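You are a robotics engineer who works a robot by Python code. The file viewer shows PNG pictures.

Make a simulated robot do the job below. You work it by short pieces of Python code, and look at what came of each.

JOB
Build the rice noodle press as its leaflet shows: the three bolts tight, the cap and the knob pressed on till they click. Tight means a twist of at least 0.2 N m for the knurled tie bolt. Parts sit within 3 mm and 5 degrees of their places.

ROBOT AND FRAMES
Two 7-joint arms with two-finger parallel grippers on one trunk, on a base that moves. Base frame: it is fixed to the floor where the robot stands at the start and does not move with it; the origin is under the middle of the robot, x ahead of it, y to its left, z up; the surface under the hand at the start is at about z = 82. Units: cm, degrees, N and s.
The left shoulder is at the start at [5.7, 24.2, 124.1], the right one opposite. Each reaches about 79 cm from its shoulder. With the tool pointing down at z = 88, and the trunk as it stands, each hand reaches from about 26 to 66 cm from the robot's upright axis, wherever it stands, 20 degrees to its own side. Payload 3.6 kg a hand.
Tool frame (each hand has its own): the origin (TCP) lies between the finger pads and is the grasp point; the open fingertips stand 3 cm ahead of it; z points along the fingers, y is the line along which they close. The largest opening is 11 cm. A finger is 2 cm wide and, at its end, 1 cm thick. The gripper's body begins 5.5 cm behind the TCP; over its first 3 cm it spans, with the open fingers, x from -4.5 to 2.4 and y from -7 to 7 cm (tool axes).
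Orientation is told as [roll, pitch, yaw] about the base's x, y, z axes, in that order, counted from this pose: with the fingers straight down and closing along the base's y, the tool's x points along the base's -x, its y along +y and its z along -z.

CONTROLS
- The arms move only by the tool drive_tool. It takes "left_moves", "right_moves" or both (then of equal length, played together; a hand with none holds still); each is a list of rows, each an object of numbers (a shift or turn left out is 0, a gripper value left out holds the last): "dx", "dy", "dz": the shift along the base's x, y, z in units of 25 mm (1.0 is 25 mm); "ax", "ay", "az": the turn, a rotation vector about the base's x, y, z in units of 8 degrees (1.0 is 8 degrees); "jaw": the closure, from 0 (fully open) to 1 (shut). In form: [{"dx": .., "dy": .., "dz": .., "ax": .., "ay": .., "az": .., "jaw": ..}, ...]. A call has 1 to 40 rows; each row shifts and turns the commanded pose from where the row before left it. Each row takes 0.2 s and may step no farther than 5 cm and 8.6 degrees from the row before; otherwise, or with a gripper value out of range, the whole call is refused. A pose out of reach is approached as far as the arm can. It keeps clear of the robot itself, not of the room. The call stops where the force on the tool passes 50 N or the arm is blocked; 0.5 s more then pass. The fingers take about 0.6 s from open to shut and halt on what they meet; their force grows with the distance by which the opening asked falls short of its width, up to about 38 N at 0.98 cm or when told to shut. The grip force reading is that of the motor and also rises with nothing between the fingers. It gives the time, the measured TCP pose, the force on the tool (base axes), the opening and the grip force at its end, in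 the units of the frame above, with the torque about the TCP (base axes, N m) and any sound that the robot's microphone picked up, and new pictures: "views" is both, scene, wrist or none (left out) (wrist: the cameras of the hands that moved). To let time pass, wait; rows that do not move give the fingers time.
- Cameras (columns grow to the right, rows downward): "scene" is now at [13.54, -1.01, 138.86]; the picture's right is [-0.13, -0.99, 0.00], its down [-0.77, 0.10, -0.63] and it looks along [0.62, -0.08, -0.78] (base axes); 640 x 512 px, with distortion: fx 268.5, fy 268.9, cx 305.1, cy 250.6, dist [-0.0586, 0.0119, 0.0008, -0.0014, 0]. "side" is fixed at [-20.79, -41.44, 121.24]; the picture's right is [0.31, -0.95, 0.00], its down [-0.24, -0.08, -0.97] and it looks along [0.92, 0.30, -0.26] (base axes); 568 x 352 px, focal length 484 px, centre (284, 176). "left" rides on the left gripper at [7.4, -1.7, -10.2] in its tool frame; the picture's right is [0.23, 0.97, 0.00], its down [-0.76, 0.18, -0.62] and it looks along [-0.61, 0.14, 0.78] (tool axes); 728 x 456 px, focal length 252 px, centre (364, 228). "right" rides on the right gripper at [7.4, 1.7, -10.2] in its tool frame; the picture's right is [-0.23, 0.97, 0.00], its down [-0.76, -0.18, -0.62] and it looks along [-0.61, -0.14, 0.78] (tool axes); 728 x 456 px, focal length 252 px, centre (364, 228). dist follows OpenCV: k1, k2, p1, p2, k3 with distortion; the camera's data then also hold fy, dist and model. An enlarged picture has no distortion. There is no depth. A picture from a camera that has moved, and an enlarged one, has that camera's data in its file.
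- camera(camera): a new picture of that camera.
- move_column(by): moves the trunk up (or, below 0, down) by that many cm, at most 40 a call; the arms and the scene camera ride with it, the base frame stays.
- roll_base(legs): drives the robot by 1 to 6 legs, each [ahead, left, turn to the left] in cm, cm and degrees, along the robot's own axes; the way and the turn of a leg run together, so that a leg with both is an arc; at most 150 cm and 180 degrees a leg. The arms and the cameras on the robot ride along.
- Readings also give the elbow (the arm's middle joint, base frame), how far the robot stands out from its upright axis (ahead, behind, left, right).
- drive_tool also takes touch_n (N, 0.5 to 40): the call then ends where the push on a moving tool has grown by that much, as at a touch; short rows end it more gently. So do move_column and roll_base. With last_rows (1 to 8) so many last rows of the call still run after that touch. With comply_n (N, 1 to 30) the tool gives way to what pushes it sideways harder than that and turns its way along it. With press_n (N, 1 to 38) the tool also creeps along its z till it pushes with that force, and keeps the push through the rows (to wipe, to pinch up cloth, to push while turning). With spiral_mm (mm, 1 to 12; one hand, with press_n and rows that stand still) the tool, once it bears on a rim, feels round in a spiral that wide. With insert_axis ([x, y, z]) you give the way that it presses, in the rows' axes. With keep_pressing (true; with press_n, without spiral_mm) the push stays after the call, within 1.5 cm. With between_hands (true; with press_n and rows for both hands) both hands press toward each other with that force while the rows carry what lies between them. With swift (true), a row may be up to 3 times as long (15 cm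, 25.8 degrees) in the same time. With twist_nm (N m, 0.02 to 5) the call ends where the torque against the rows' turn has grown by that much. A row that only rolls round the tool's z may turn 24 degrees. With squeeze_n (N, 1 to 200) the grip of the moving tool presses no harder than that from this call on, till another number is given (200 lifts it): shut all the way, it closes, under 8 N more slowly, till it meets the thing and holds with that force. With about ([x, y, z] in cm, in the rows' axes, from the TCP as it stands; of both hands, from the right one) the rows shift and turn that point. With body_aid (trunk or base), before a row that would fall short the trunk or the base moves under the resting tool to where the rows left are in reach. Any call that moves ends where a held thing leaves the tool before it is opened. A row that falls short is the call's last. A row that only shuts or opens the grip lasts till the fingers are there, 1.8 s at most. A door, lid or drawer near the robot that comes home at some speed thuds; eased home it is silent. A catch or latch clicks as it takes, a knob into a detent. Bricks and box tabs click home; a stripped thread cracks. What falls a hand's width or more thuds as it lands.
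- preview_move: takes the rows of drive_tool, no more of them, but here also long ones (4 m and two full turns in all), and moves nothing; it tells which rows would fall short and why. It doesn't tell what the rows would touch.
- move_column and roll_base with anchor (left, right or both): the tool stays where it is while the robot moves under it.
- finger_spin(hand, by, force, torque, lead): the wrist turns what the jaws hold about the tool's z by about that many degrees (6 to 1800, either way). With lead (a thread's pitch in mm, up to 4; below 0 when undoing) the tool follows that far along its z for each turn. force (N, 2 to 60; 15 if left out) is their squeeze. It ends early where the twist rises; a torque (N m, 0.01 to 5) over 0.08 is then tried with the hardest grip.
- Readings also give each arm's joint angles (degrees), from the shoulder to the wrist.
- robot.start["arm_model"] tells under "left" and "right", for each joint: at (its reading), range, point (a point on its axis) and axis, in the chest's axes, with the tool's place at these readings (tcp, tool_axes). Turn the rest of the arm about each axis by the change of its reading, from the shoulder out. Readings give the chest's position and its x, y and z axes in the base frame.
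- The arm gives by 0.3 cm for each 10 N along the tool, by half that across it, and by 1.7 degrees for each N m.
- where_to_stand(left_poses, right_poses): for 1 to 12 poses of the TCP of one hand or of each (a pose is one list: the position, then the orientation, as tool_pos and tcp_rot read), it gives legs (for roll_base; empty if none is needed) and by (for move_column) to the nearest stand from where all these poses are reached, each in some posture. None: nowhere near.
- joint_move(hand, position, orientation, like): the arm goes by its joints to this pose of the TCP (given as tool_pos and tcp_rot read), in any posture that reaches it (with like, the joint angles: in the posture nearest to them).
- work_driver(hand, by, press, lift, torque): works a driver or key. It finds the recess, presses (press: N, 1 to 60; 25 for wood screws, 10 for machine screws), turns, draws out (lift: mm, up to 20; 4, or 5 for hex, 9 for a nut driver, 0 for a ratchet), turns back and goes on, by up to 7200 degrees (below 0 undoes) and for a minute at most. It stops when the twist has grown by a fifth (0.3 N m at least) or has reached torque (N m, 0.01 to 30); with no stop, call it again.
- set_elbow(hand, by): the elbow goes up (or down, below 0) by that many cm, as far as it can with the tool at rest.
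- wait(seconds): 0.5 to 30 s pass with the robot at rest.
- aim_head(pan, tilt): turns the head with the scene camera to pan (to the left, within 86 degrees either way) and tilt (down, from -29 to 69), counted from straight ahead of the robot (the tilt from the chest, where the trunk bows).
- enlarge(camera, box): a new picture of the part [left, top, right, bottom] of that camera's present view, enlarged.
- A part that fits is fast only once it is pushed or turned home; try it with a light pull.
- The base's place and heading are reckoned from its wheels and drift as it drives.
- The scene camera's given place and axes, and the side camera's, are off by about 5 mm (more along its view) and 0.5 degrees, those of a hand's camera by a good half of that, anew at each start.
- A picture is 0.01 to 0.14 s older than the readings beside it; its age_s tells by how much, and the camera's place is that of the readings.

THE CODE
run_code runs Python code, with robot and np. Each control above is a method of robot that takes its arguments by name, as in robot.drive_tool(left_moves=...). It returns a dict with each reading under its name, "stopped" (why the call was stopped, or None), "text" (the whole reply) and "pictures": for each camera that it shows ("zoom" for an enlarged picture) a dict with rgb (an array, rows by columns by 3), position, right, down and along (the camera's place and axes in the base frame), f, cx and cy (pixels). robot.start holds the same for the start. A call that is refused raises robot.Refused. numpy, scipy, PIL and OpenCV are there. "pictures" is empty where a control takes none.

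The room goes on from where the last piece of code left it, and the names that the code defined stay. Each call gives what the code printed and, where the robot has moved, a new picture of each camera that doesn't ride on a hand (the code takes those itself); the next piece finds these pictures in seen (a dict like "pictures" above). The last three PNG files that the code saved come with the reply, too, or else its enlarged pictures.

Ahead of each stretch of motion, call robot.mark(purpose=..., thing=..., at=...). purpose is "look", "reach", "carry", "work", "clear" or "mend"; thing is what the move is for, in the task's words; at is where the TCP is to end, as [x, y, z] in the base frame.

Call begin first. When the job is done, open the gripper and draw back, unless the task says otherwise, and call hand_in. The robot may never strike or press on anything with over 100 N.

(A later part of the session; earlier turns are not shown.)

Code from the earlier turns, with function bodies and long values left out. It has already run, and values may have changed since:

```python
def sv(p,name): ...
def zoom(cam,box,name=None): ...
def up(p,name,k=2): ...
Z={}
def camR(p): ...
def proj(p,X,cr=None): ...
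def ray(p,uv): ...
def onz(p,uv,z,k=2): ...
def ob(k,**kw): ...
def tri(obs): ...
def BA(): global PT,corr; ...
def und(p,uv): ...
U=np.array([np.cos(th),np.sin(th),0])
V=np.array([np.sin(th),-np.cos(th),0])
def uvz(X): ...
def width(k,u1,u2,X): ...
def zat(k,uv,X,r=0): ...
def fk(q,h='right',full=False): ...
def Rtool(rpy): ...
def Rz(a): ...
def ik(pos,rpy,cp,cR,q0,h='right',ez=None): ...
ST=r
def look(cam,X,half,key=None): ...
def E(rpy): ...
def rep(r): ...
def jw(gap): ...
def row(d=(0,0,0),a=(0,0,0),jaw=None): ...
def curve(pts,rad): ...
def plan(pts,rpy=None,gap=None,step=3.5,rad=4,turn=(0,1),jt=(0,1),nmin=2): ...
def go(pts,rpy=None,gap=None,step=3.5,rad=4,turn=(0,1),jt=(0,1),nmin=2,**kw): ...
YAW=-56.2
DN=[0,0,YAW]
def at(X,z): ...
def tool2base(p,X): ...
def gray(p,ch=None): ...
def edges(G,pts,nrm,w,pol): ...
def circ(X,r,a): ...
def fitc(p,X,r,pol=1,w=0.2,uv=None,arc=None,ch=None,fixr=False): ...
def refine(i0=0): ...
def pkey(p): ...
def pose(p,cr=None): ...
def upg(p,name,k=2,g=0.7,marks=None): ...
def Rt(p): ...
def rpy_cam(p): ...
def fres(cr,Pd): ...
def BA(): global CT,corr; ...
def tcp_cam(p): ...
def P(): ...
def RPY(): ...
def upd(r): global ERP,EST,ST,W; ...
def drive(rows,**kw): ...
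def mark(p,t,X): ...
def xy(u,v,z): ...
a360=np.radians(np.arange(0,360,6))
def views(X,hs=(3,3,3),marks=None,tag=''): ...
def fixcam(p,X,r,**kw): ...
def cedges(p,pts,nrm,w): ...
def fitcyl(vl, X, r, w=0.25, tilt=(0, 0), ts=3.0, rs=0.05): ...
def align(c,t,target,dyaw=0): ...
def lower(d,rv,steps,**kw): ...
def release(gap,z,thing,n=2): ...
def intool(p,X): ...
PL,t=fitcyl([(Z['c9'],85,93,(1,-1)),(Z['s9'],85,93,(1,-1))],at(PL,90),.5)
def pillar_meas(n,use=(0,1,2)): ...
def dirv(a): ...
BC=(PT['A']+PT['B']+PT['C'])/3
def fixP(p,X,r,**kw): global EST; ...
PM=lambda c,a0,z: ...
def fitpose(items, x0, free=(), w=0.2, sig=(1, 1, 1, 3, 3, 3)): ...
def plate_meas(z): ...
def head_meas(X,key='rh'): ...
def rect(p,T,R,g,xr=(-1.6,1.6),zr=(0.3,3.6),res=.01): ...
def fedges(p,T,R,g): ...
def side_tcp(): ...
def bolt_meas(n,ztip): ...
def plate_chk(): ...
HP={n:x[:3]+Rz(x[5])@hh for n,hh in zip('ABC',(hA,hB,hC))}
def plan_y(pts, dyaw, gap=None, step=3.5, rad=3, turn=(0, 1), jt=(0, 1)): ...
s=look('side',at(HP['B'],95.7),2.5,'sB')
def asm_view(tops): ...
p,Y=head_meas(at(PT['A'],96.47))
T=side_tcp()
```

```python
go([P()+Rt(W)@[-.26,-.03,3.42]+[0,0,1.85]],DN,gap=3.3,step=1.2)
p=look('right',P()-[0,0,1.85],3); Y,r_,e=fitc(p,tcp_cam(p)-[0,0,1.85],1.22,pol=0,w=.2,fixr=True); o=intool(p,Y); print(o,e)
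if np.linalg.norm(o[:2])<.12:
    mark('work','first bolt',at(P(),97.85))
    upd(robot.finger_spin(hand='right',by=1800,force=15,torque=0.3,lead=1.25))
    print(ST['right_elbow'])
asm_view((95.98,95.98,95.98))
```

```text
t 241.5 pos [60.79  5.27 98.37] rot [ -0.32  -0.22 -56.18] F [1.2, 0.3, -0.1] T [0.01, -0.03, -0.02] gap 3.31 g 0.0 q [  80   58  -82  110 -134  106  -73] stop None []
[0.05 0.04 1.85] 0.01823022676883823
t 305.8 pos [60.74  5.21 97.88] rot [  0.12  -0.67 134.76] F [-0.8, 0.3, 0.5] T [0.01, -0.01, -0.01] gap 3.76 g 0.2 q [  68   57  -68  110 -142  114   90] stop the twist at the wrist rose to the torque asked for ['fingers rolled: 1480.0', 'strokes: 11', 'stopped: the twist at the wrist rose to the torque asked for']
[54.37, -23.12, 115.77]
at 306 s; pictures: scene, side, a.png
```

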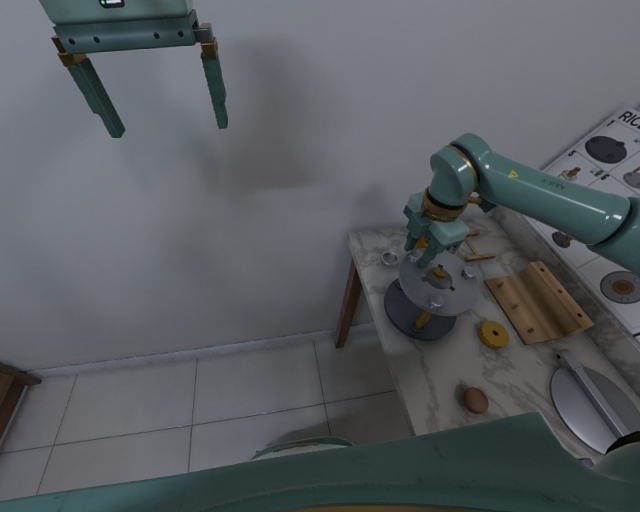

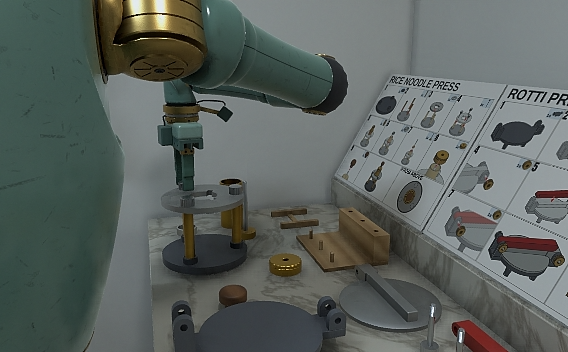

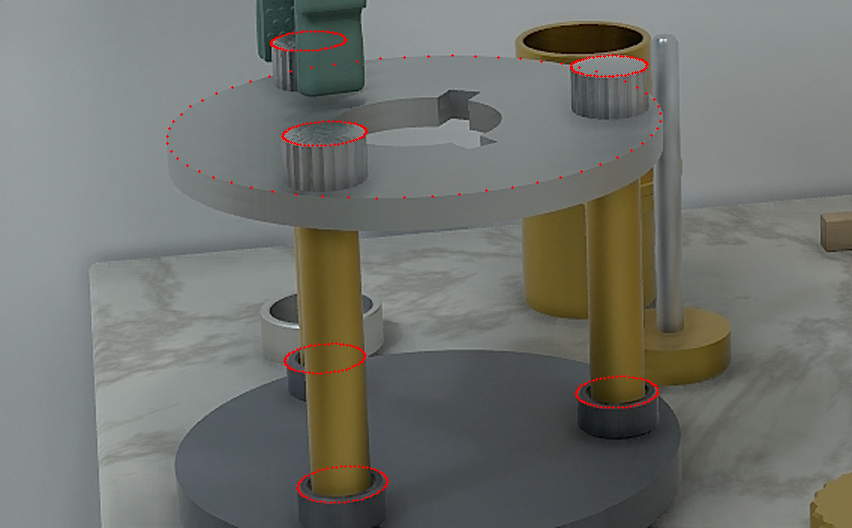

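```python
def box_edges(lo,hi,n=25):
    out=[]
    for ax in range(3):
        o=[i for i in range(3) if i!=ax]
        for a in (lo,hi):
            for b in (lo,hi):
                Q=np.zeros((n,3)); Q[:,ax]=np.linspace(lo[ax],hi[ax],n); Q[:,o[0]]=a[o[0]]; Q[:,o[1]]=b[o[1]]; out.append(Q)
    return np.concatenate(out)
R=Rt(W); T=P()
mk=[T+box_edges((-2.4,-6,-11),(2.4,6,-5.5))@R.T,T+box_edges((7,.2,-14),(10.5,3.7,-9.7))@R.T]+[circ(T+[0,0,z],7,a360) for z in(19,25)]
s=look('side',T+[0,0,10],16); upg(s,'a.png',2,marks=mk)
c=look('scene',T+[0,0,12],15); upg(c,'b.png',1.5,marks=mk)
print(ST['stands out'])
p=Z['r7']; Tt=tcp_cam(p); Rr=Rt(p)
for uv in [(1116,740),(1266,911)]:
    o,d=ray(p,(np.array(uv)+.5)/2); o=(o-Tt)@Rr; d=d@Rr; print([(o+d*(x-o[0])/d[0]) for x in(2.0,2.4)])
p=Z['r9']; Tt=tcp_cam(p); Rr=Rt(p)
for uv in [(772,472),(68,582),(870,588),(0,690)]:
    o,d=ray(p,(np.array(uv)+.5)/1.5); o=(o-Tt)@Rr; d=d@Rr; print([(o+d*(x-o[0])/d[0]) for x in(2.0,2.4)])
print(uvz(onz(Z['r7'],(1303,300),82)),uvz(onz(Z['r7'],(1303,660),82)))
```

```text
[51.1, 31.9, 41.1, 56.1]
[array([ 2.  ,  5.66, -5.33]), array([ 2.4 ,  5.38, -5.71])]
[array([ 2.  ,  5.68, -7.23]), array([ 2.4 ,  5.4 , -7.48])]
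[array([ 2.  ,  5.64, -5.33]), array([ 2.4 ,  5.36, -5.71])]
[array([ 2.  , -5.96, -5.31]), array([ 2.4 , -5.42, -5.69])]
[array([ 2.  ,  5.63, -7.32]), array([ 2.4 ,  5.36, -7.56])]
[array([ 2.  , -5.89, -7.23]), array([ 2.4 , -5.36, -7.47])]
[73.89 57.74 82.  ] [73.94 68.46 82.  ]
at 306 s; pictures: a.png, b.png
```

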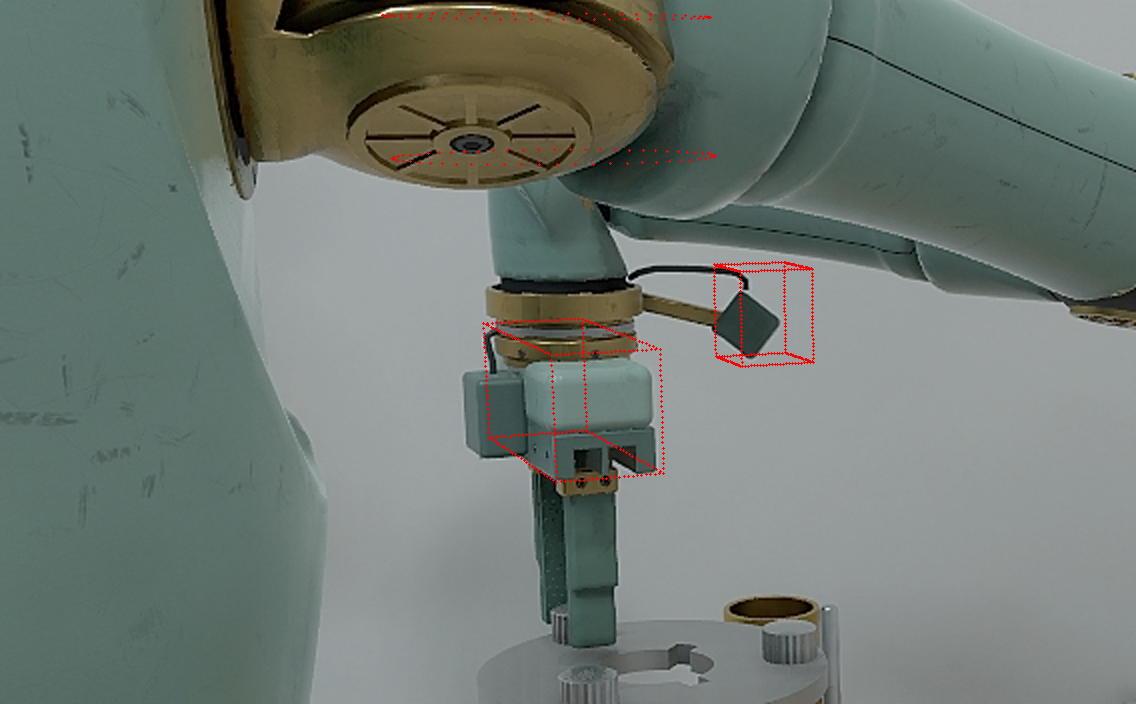

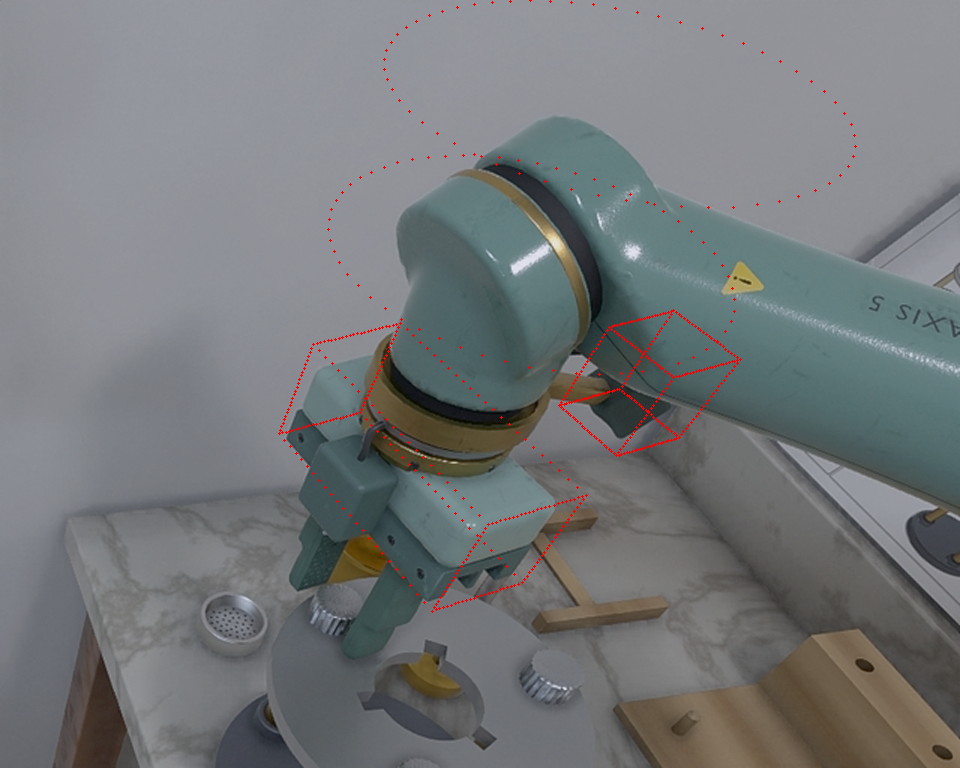

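```python
Y2=123.8; D2=[0,0,Y2]
s=look('side',PT['bar'],4); Xb,r_,e=fitc(s,PT['bar'],2.27,w=.1); print(uvz(Xb-PT['bar']),r_,e)
G=at(PT['bar'],92.5); mark('reach','barrel',G)
go([at(P(),102),at(G,102),at(G,96.8)],D2,gap=7.0,rad=[2,3],turn=(.15,.8),jt=(.15,.7),step=3)
p=look('right',at(PT['bar'],90),6,'r11'); Xb,r_,e=fitc(p,PT['bar'],2.27,w=.2); print(Xb-PT['bar'],r_,e,intool(p,Xb),ST['stands out'],ST['right_elbow'])
upg(p,'a.png',1.5,marks=[circ(Xb,r_,a360)])
FREE=[]; x=plate_chk(); upg(Z['c13'],'b.png',2)
```

```text
[-0.01 -0.01  0.  ] 2.2451301553703766 0.026245087595527794
t 308.4 pos [76.08  2.41 96.82] rot [ -0.03   0.07 123.96] F [0.3, 0.5, 0.0] T [0.02, -0.01, 0.04] gap 6.89 g 0.0 q [  75   48  -69   70 -140  109   72] stop None []
[-0.11 -0.07  0.  ] 2.2857395732035495 0.00771218968406262 [0.21 0.16 4.38] [61.1, 31.9, 41.1, 52.8] [56.04, -18.23, 117.05]
fix scene [-0.01 -0.02  0.  ] 8.193 0.006
fit [(171, 0.014), (83, 0.012), (116, 0.017), (129, 0.005)]
plate [ 0.01  0.03 94.56] [-0.04 -0.18  1.09]
at 308 s; pictures: scene, side, a.png, b.png
```

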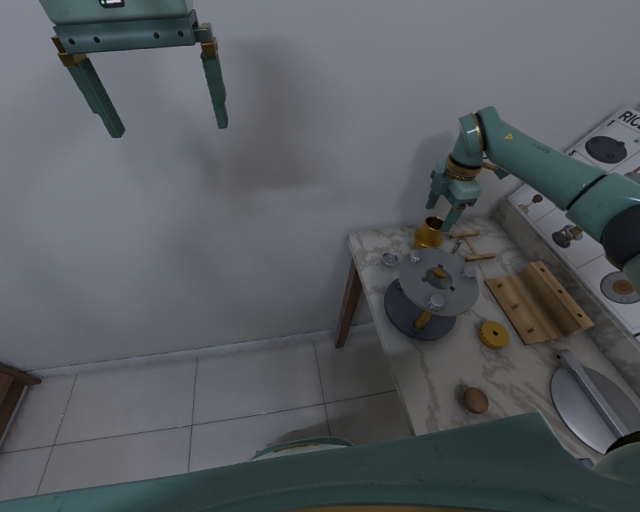

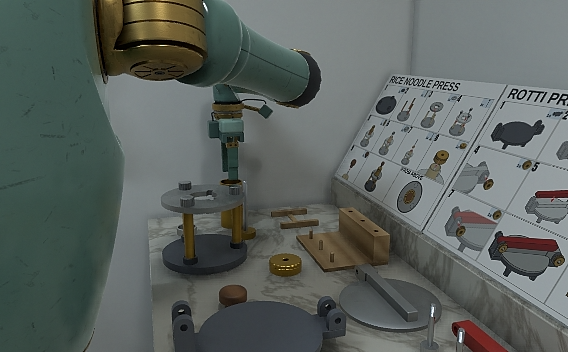

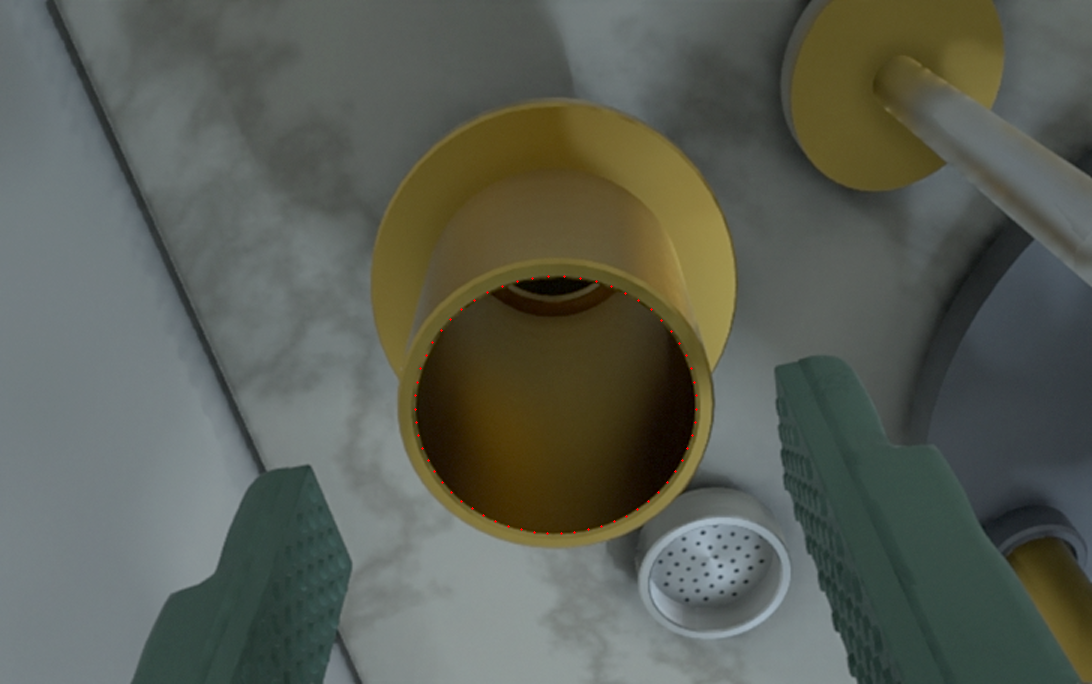

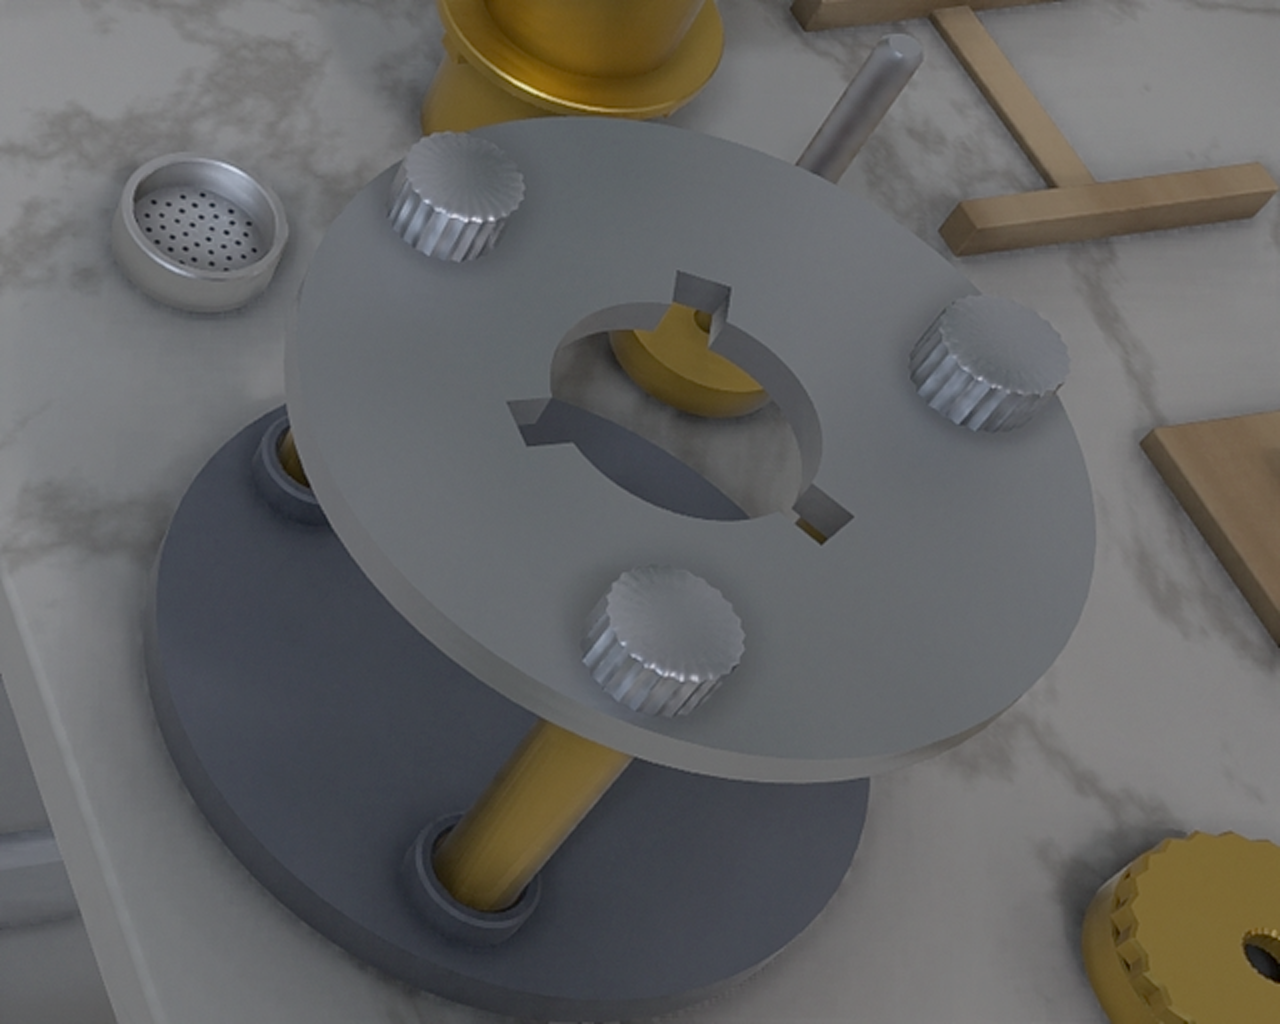

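```python
XP=x; CC=XP[:3].copy()
an=[]
for uv in[(677,270),(732,287),(506,402),(527,447),(854,517),(823,545)]:
    q=onz(Z['c13'],uv,94.56)-CC; an.append(np.degrees(np.arctan2(q[1],q[0]))); print(np.linalg.norm(q).round(2),an[-1].round(1),end='; ')
NA=np.mean((np.array(an)+60)%120-60); print('notch',NA)
al=[]
for k,uv in[('s5',(678,451)),('s5',(712,439)),('s5',(362,427)),('s5',(353,419)),('c5',(468,731)),('c5',(430,701)),('c5',(888,671)),('c5',(910,632))]:
    q=onz(Z[k],uv,86.03)-at(PT['bar'],86.03); al.append(np.degrees(np.arctan2(q[1],q[0]))); print(np.linalg.norm(q).round(2),al[-1].round(1),end='; ')
LA=np.mean((np.array(al)+60)%120-60); print('lug',LA)
assert abs(NA-LA)<8
G=P()+Rt(W)@[.16,.15,4.47]+[0,0,.25]
drive(plan([G],D2,gap=6.0,step=1.8)+[row(),row(jaw=1)])
ZG=P()[2]; YG=RPY()[2]
p=look('right',P(),4); Xb,r_,e=fitc(p,at(tcp_cam(p),tcp_cam(p)[2]-.25),2.28,w=.2); print(intool(p,Xb),r_,e)
mark('carry','barrel',at(CC,100.3))
go([at(P(),109.5),at(CC,109.5),at(CC,106.0)],[0,0,YG+NA-LA],rad=[2.5,2.5],turn=(.2,.9),step=3)
def barrel_meas():
    zb=P()[2]-ZG+82.0
    h=look('right',at(CC,zb+2),5.5,'bh'); s=look('side',at(CC,zb+3.5),6,'bs'); c=look('scene',at(CC,zb+1),6,'bc')
    for p,n in zip((h,s,c),'abc'): upg(p,n+'.png',1.5,marks=[circ(CC,2.66,a360)])
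    return h,s,c,zb
h,s,c,zb=barrel_meas()
```

```text
3.64 9.9; 3.65 -7.8; 3.63 112.6; 3.62 130.0; 3.63 -110.4; 3.65 -127.0; notch 1.2105152563930517
3.37 -120.2; 3.35 -106.4; 3.4 129.5; 3.47 121.7; 3.37 129.7; 3.42 115.9; 3.4 -120.6; 3.41 -106.9; lug 5.352648116327002
t 310.7 pos [76.11  2.01 92.62] rot [ -0.09   0.02 123.57] F [0.8, 0.1, 1.0] T [-0.11, 0.17, 0.01] gap 5.18 g 38.1 q [  70   47  -68   67 -140  103   74] stop None []
[ 0.01 -0.07  0.25] 2.38154263800448 0.017110121846128035
t 314.2 pos [ 57.77  -0.17 105.99] rot [ -0.09  -0.06 119.61] F [0.4, -0.5, -4.4] T [0.0, -0.03, 0.01] gap 5.18 g 38.3 q [  75   69  -64  124 -136  124  103] stop None []
at 314 s; pictures: scene, side, a.png, b.png, c.png
```

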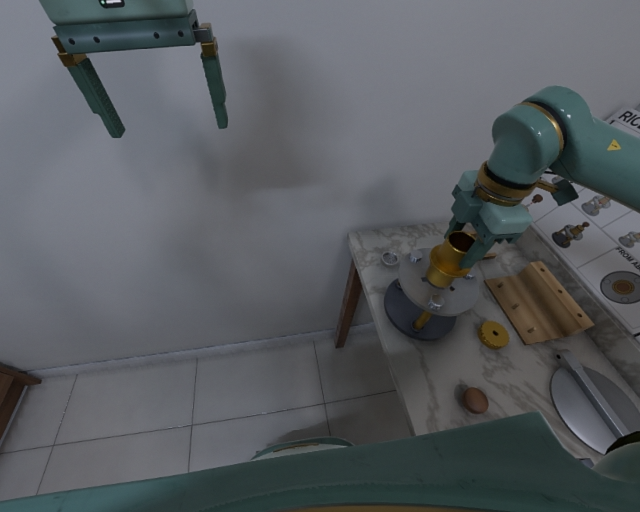

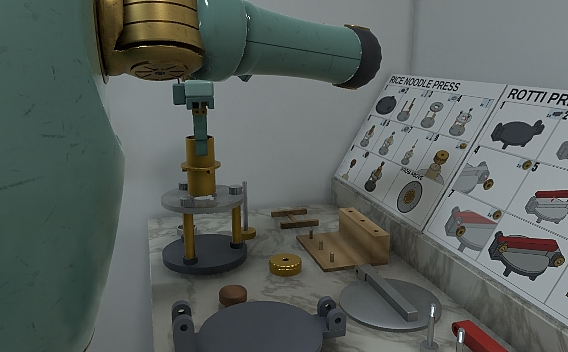

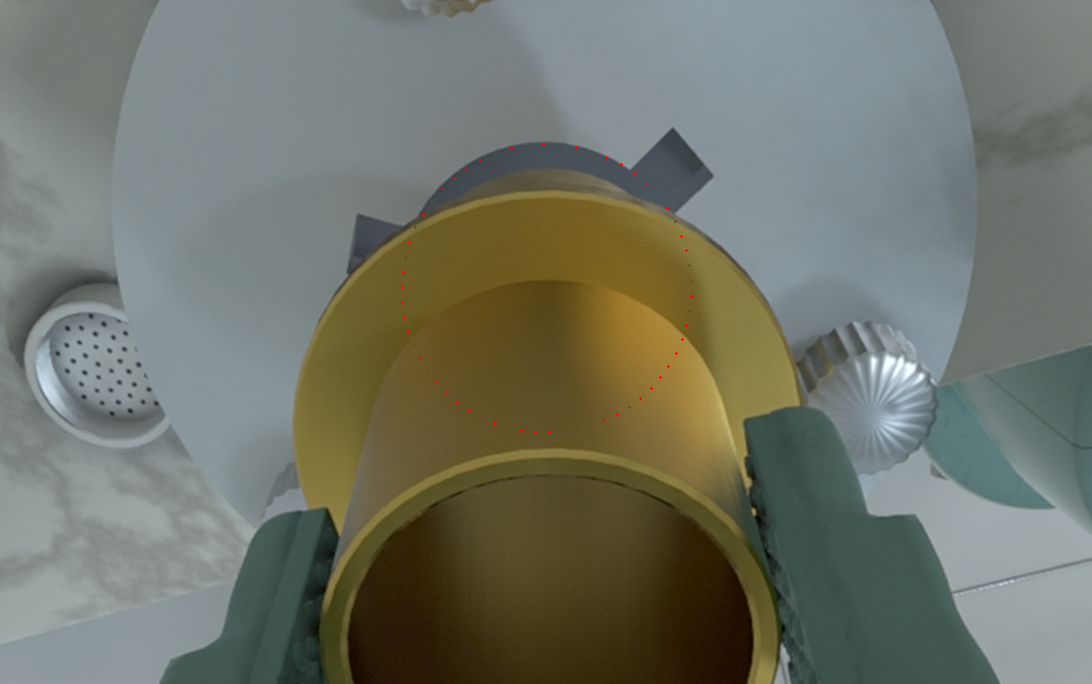

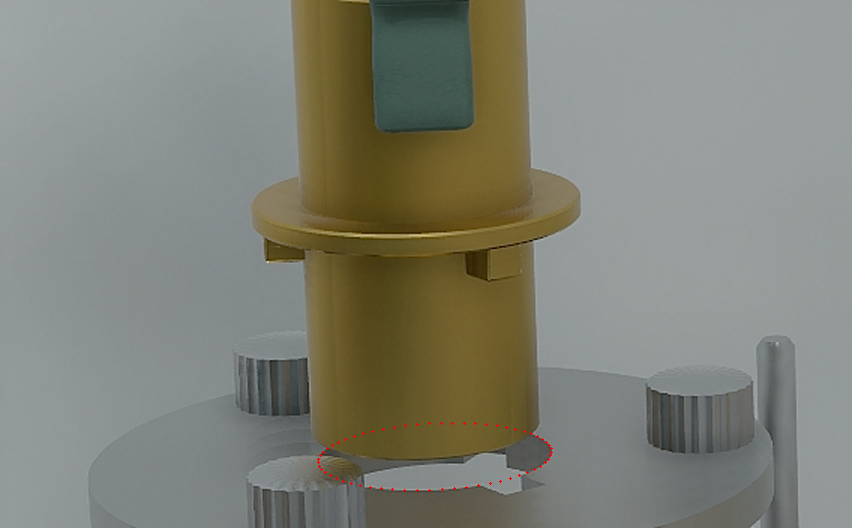

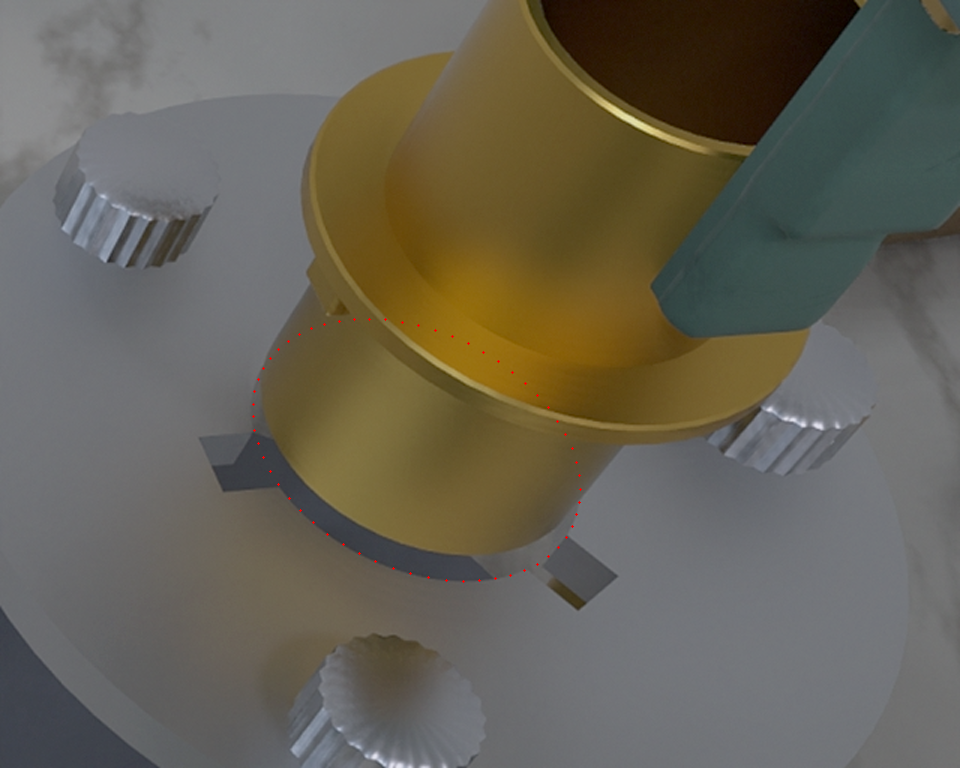

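```python
fixcam(c,CC,2.66,pol=0,w=.15,arc=[(138,225)],fixr=True)
Yh,r_,e=fitc(h,CC,7.755,pol=0,w=.2,arc=[(-20,45),(190,260)]); print(Yh-CC,r_,e)
fixcam(h,CC,7.755,pol=0,w=.2,arc=[(-20,45),(190,260)])
vl=[(s,zb+.3,zb+3,(1,-1)),(s,zb+6.5,zb+9.5,(1,-1)),(c,zb+.3,zb+1.7,(1,-1)),(c,zb+8.8,zb+10,(1,))]
c0,t0=fitcyl(vl,at(CC,zb),2.57,w=.35)
c1,t1=fitcyl(vl[:2]+[(h,zb+5.8,zb+8,(1,-1))],at(CC,zb),2.57,w=.3,ts=.3)
Xf,r_,e=fitc(h,at(c0,zb+5.28),3.66,pol=0,w=.15,arc=[(20,45),(200,225),(-80,-40)]); print('flange',uvz(Xf-CC),r_,e)
print('zb',zb,zat('bs',(425/.75,459/.75),c0,2.55))
for p,uv in[(s,(488,281)),(s,(521,274)),(s,(267,261)),(c,(329,316)),(c,(307,274))]:
    q=onz(p,uv,zb+4.03,1.5)-at(c0,zb+4.03); print(np.linalg.norm(q).round(2),np.degrees(np.arctan2(q[1],q[0])).round(1),end='; ')
```

```text
fix scene [ 0.01 -0.02  0.  ] 2.66 0.002
[ 0.05 -0.02  0.  ] 7.779386231279341 0.0031023356150954307
fix right [-0.05  0.02  0.  ] 7.779 0.003
cyl off u,v -0.006 -0.193 tilt u,v 0.43 0.22 r 2.59 [(40, 0.006), (40, 0.001), (40, -0.004), (40, -0.003), (40, 0.004), (40, 0.002)]
cyl off u,v 0.016 -0.191 tilt u,v -0.27 0.17 r 2.592 [(40, 0.004), (40, -0.002), (40, -0.005), (40, -0.011), (40, 0.009), (40, 0.01)]
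flange [ 0.02 -0.12  6.09] 3.654248045187958 0.005109352594514949
zb 95.36986308107166 95.25518961094068
3.27 -125.0; 3.28 -109.2; 3.37 121.5; 3.32 127.3; 3.35 113.1;
at 314 s; pictures: none, as the robot has not moved
```

```python
lower(V*.175-U*.01,np.zeros(3),[.15,.2,.25,.25,.3,.4,.5,.5,.5,.5,.4,.3,.25,.2,.2,.2,.15,.15,.12,.12,.12,.12],touch_n=3.5)
s=look('side',at(CC,95),5.6,'bs'); upg(s,'a.png',1.5,marks=[circ(CC,7.755,a360)])
```

```text
t 315.8 pos [ 57.82  -0.23 105.24] rot [ -0.08  -0.12 119.6 ] F [-0.1, -1.2, -3.8] T [-0.04, -0.01, 0.02] gap 5.18 g 37.8 q [  74   69  -64  124 -136  123  103] stop stopped in row 5 (right hand): the force on the tool changed by as much as was asked; the commanded pose now lies on the row's line, as far along as the tool got ["stopped in row 5 (right hand): the force on the tool changed by as much as was asked; the commanded pose now lies on the row's line, as far along as the tool got"]
at 316 s; pictures: scene, side, a.png
```

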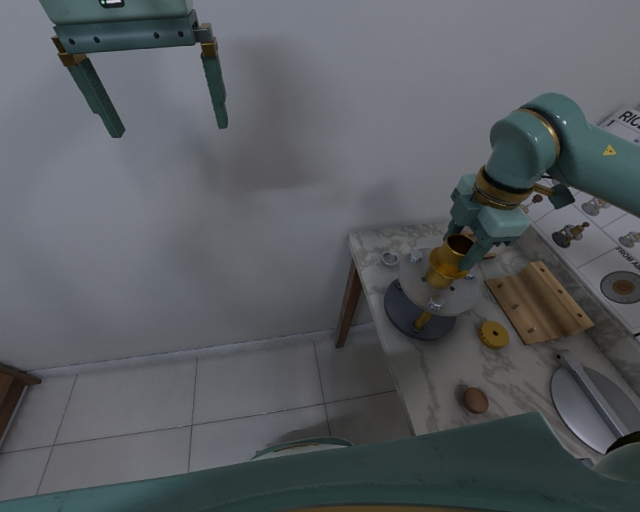

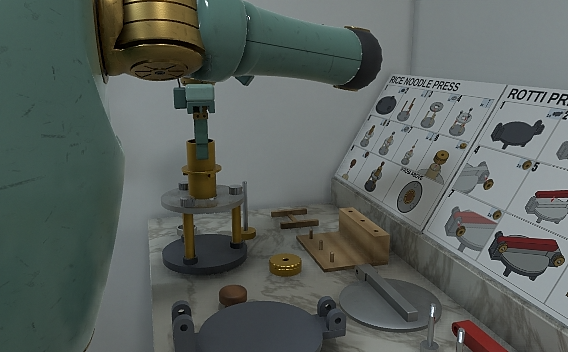

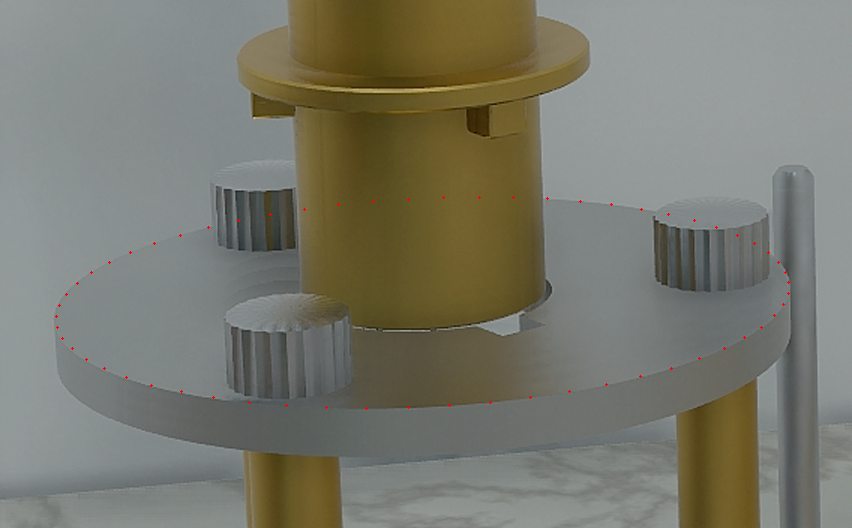

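```python
h,s,c,zb=barrel_meas()
fixcam(c,CC,7.755,pol=0,w=.15,arc=[(20,45),(245,285)],fixr=True); fixcam(h,CC,7.755,pol=0,w=.2,arc=[(-20,45),(190,260)])
vl=[(s,zb+.3,zb+3,(1,-1)),(s,zb+6.5,zb+9.5,(1,-1)),(c,zb+.5,zb+1.7,(1,-1)),(c,zb+8.8,zb+10,(1,))]
c0,t0=fitcyl(vl,at(CC,zb),2.59,w=.25)
c1,t1=fitcyl(vl[:2]+[(h,zb+5.8,zb+8,(1,-1))],at(CC,zb),2.59,w=.25,ts=.3)
upg(c,'a.png',1); upg(h,'b.png',1); upg(look('side',at(CC,95),2.4),'c.png',1)
```

```text
fix scene [-0.07  0.02  0.  ] 7.755 0.013
fix right [0.06 0.04 0.  ] 7.77 0.002
cyl off u,v 0.005 -0.071 tilt u,v 1.49 0.29 r 2.594 [(40, 0.005), (40, 0.0), (40, -0.004), (40, -0.003), (40, 0.004), (40, 0.003)]
cyl off u,v 0.061 -0.063 tilt u,v -0.26 0.1 r 2.594 [(40, 0.011), (40, 0.0), (40, -0.007), (40, -0.011), (40, 0.007), (40, 0.009)]
at 316 s; pictures: a.png, b.png, c.png
```

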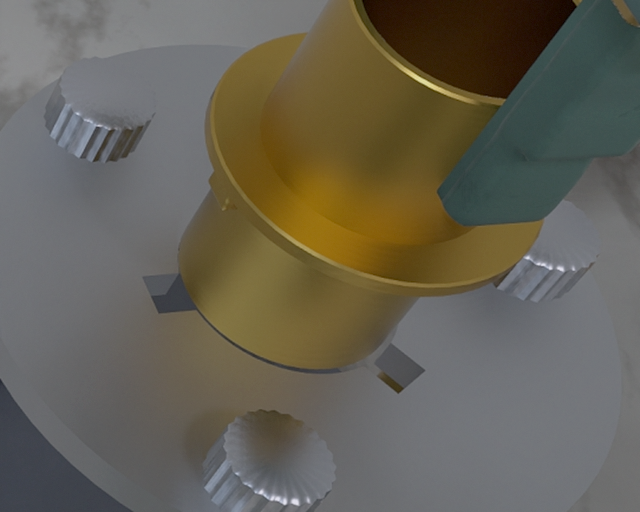

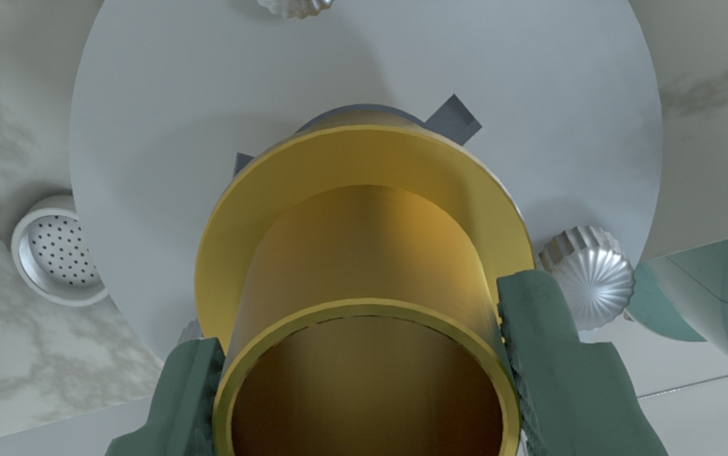

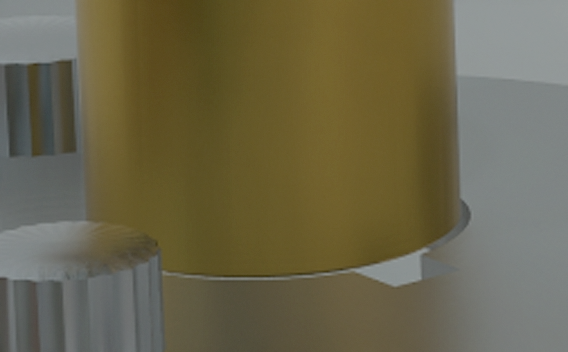

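```python
lower(V*.09-U*.05,np.zeros(3),[0,.1,.2,.3,.4,.5,.5,.5,.5,.4,.3,.25,.2,.2,.15,.15,.12,.12,.12,.12],touch_n=4)
s=look('side',at(CC,95),5.6,'bs'); upg(s,'a.png',1.5,marks=[circ(CC,7.755,a360)])
```

```text
t 320.5 pos [ 57.78  -0.36 100.35] rot [ -0.07  -0.08 119.55] F [0.5, 0.6, -4.3] T [-0.02, 0.0, 0.02] gap 5.18 g 37.7 q [  66   69  -65  123 -138  114  107] stop stopped in row 20 (right hand): the force on the tool changed by as much as was asked; the commanded pose now lies on the row's line, as far along as the tool got ["stopped in row 20 (right hand): the force on the tool changed by as much as was asked; the commanded pose now lies on the row's line, as far along as the tool got"]
at 320 s; pictures: scene, side, a.png
```

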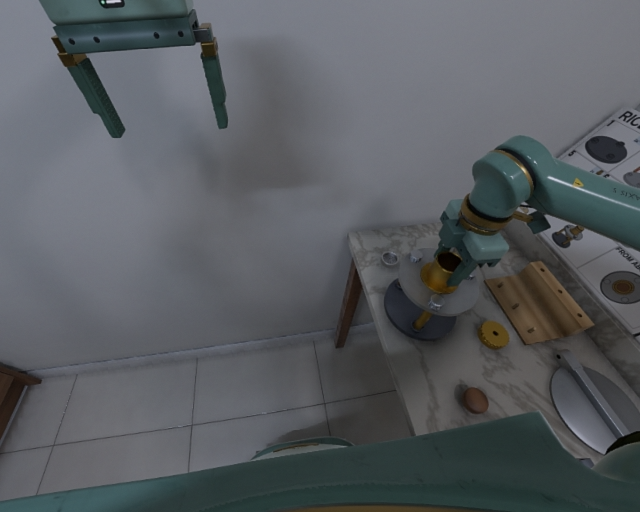

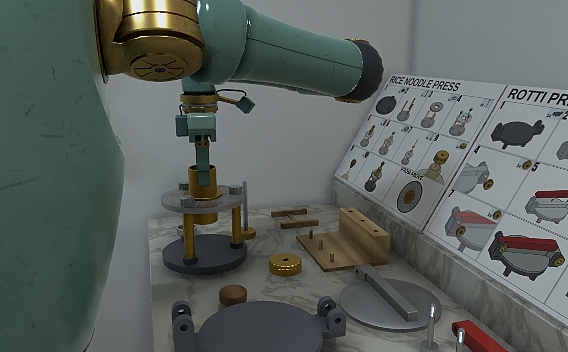

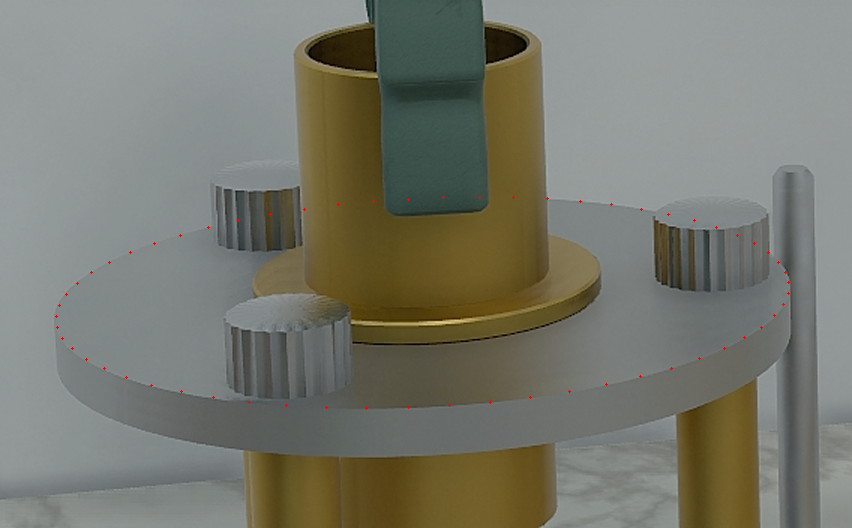

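```python
c=look('scene',PT['die'],4,'cd'); DX,r_,e=fitc(c,PT['die'],2.2,pol=0,w=.15); print(DX-PT['die'],r_,e); upg(c,'a.png',1,marks=[circ(PT['die'],2.22,a360),circ(at(PT['die'],82),2.22,a360)])
GM=np.concatenate([box_edges((-2.4,-5.9,-11),(2.4,5.9,-5.5)),box_edges((-4.5,-1.8,-10),(-2,1.8,-6)),box_edges((6.8,.4,-13),(10.1,3.6,-9.7))])
def clear(T,yaw):
    Q=T+GM@Rtool([0,0,yaw]).T
    return np.round([np.linalg.norm((Q-CC)[:,:2],axis=1).min()-7.76,73.9-(Q@U).max(),np.linalg.norm((Q-PL)[:,:2],axis=1).min()-.5],1)
for y in range(124,216,10): print(y,clear(at(PT['die'],85.7),y),clear(at(PT['cap'],86),y))
print(PT['die'],zat('s1',(362,134),PT['die']),zat('s1',(362,172),PT['die'],2.15),zat('c1',(180,425),PT['die'],2.2))
```

```text
[0.04 0.02 0.  ] 2.2119615876226275 0.008115368668365486
124 [0.4 6.  2.2] [ 3.9 29.6 11.9]
134 [0.6 5.7 3.4] [ 3.1 29.3 12.2]
144 [0.4 5.6 5.1] [ 2.6 29.1 12. ]
154 [0.1 5.6 6.6] [ 2.4 29.2 11.8]
164 [0.3 5.7 6.4] [ 2.4 29.3 11.8]
174 [0.7 4.4 6.4] [ 2.8 28.  12.1]
184 [1.4 3.4 6.8] [ 2.7 26.9 12.7]
194 [1.7 2.6 6.8] [ 2.4 26.1 11.1]
204 [1.7 2.  6.5] [ 2.4 25.6  9.7]
214 [1.8 1.8 6.4] [ 2.6 25.4  8.6]
[68.16  9.6  83.37] 83.37977345530078 83.40357885808993 82.13362208845734
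at 320 s; pictures: a.png
```

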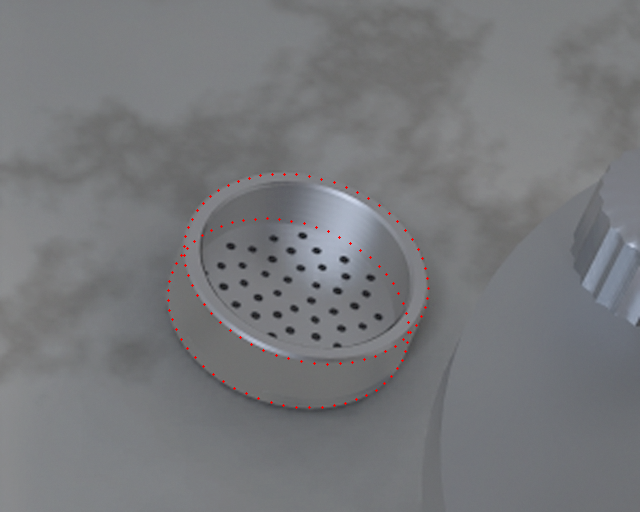

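```python
release(6.4,104,'barrel')
Y3=192; D3=[0,0,Y3]; DX=PT['die']+[.02,.01,0]
G=at(DX,85.8); mark('reach','die',G)
rows=plan([at(P(),106.5)+U*2,at(G,106.5),at(G,88.2)],D3,rad=[2,3],turn=(.03,.58),step=3)
print(len(rows),robot.preview_move(right_moves=rows)['text'])
drive(rows); print(ST['stands out'],ST['right_elbow'])
p=look('right',DX,4,'rd'); Y,r_,e=fitc(p,at(DX,83.4),2.2,pol=0,w=.3); print(Y-DX,r_,e,intool(p,Y)); upg(p,'a.png',1.5,marks=[circ(Y,r_,a360)])
BT=at(CC,100.05)
s=look('side',at(CC,97),4.5,'sbar'); c=look('scene',at(CC,97),6.5,'cbar'); upg(s,'b.png',1.5,marks=[circ(BT,2.28,a360)]); upg(c,'c.png',1.5,marks=[circ(BT,2.28,a360),circ(CC,7.77,a360)])
```

```text
t 321.8 pos [ 57.74  -0.36 103.99] rot [  0.04  -0.17 119.65] F [0.4, 0.6, -0.2] T [0.03, 0.03, 0.01] gap 6.36 g 0.0 q [  71   69  -64  124 -137  120  104] stop None []
19 every row is in reach
t 326.0 pos [68.31  9.72 88.18] rot [   0.08    0.02 -168.34] F [-0.5, -0.3, 0.1] T [0.02, 0.01, 0.02] gap 6.36 g 0.1 q [  70   42  -80   79 -136   94   29] stop None []
[61.6, 31.9, 41.1, 50.1] [55.67, -15.67, 113.76]
[-0.05  0.04  0.03] 2.0500544447484494 0.02029236908758847 [-0.11  0.04  4.76]
at 326 s; pictures: scene, side, a.png, b.png, c.png
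```

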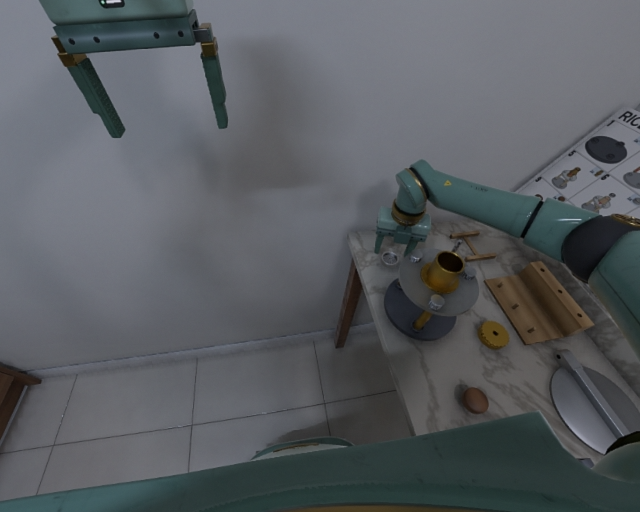

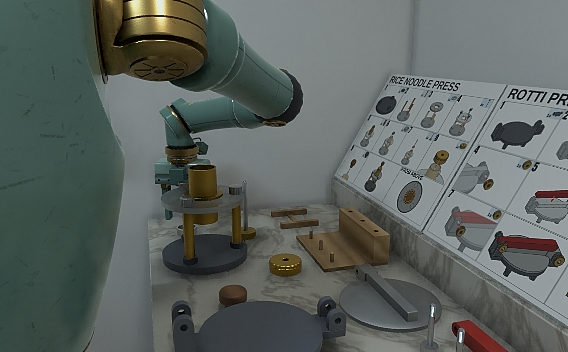

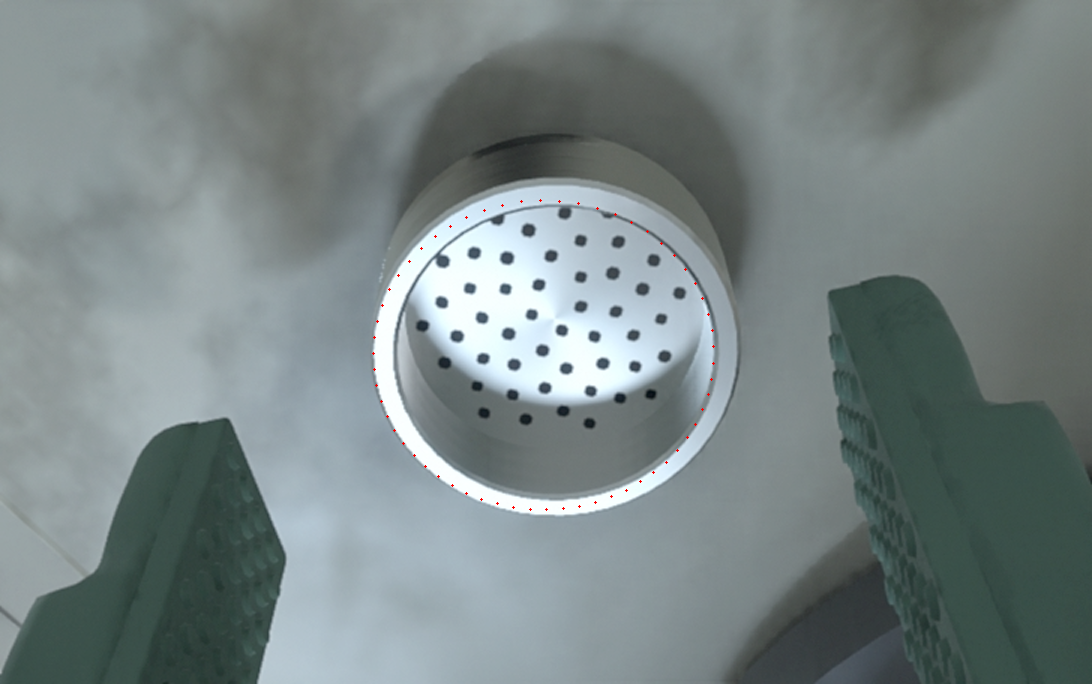

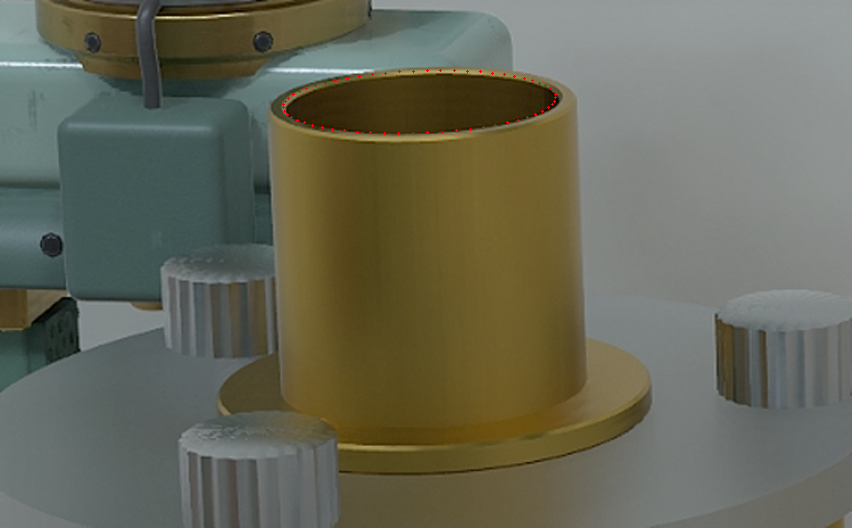

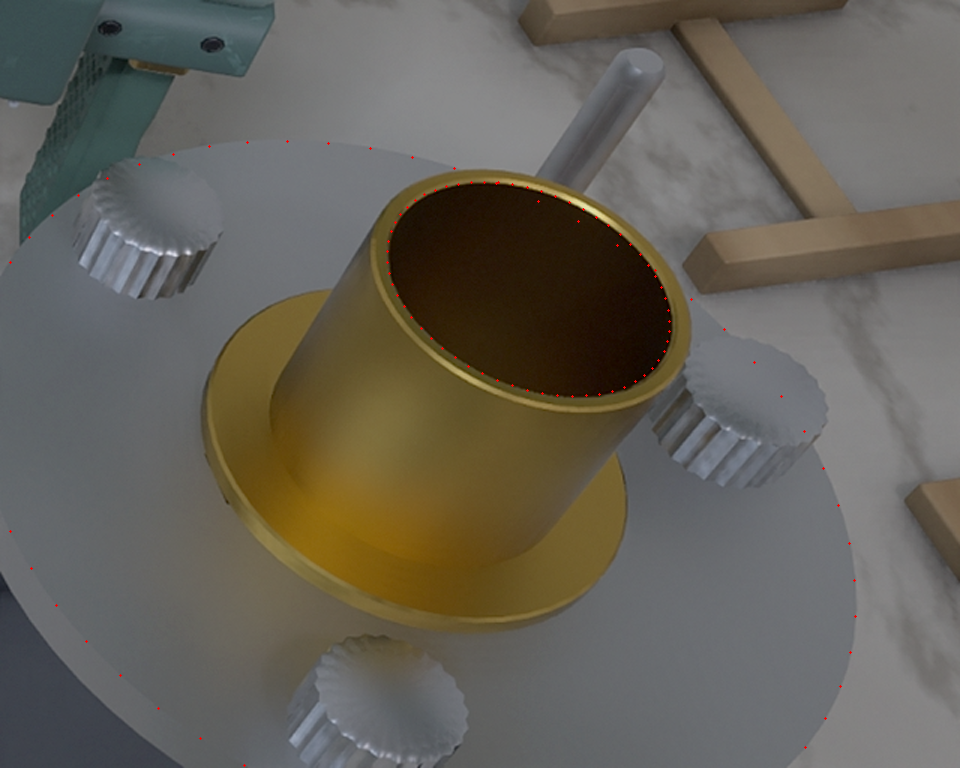

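```python
Y,r_,e=fitc(p,at(DX,83.37),2.22,pol=-1,w=.2); o=intool(p,Y); print(Y-DX,r_,e,o,P(),tcp_cam(p))
c=Z['cbar']; fixcam(c,CC,7.755,pol=0,w=.15,arc=[(15,45),(215,280)]); Yb,r_,e=fitc(c,at(CC,100.02),2.28,w=.15); print(uvz(Yb-CC),r_,e)
cb,tb=fitcyl([(Z['sbar'],96.5,99.7,(1,-1)),(c,98.3,99.7,(1,-1))],at(CC,100),2.59,w=.15,ts=.05)
G=P()+Rt(W)@o+[0,0,85.78-83.37]
drive(plan([G],D3,gap=5.4,step=1.2)+[row(),row(jaw=1)])
ZG=P()[2]; EG=RPY()
p=look('right',DX,4,'rd2'); Y,r_,e=fitc(p,at(DX,83.37),2.22,pol=-1,w=.2); print(Y-DX,r_,e,intool(p,Y)); upg(p,'a.png',1,marks=[circ(Y,r_,a360)])
upg(look('scene',DX,3.5),'b.png',1)
```

```text
[-0.03 -0.1   0.  ] 2.185573668138117 0.0016238103434655926 [-0.12  0.18  4.79] [68.31  9.72 88.18] [68.23  9.71 88.16]
fix scene [-0.02 -0.01  0.  ] 7.79 0.003
[-0.02  0.05  5.46] 2.288563425276063 0.002486959910186437
cyl off u,v -0.03 0.03 tilt u,v 0.01 -0.01 r 2.59 [(40, 0.0), (40, 0.0), (40, -0.001), (40, 0.005)]
t 327.8 pos [68.24  9.51 85.74] rot [   0.18   -0.24 -167.86] F [0.7, 0.1, -0.3] T [-0.03, 0.01, -0.01] gap 4.26 g 38.2 q [  68   41  -80   76 -136   92   29] stop None []
[ 0.04 -0.18  0.  ] 2.190914004933086 0.003660814660934264 [-0.05 -0.02  2.37]
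at 328 s; pictures: scene, side, a.png, b.png
```

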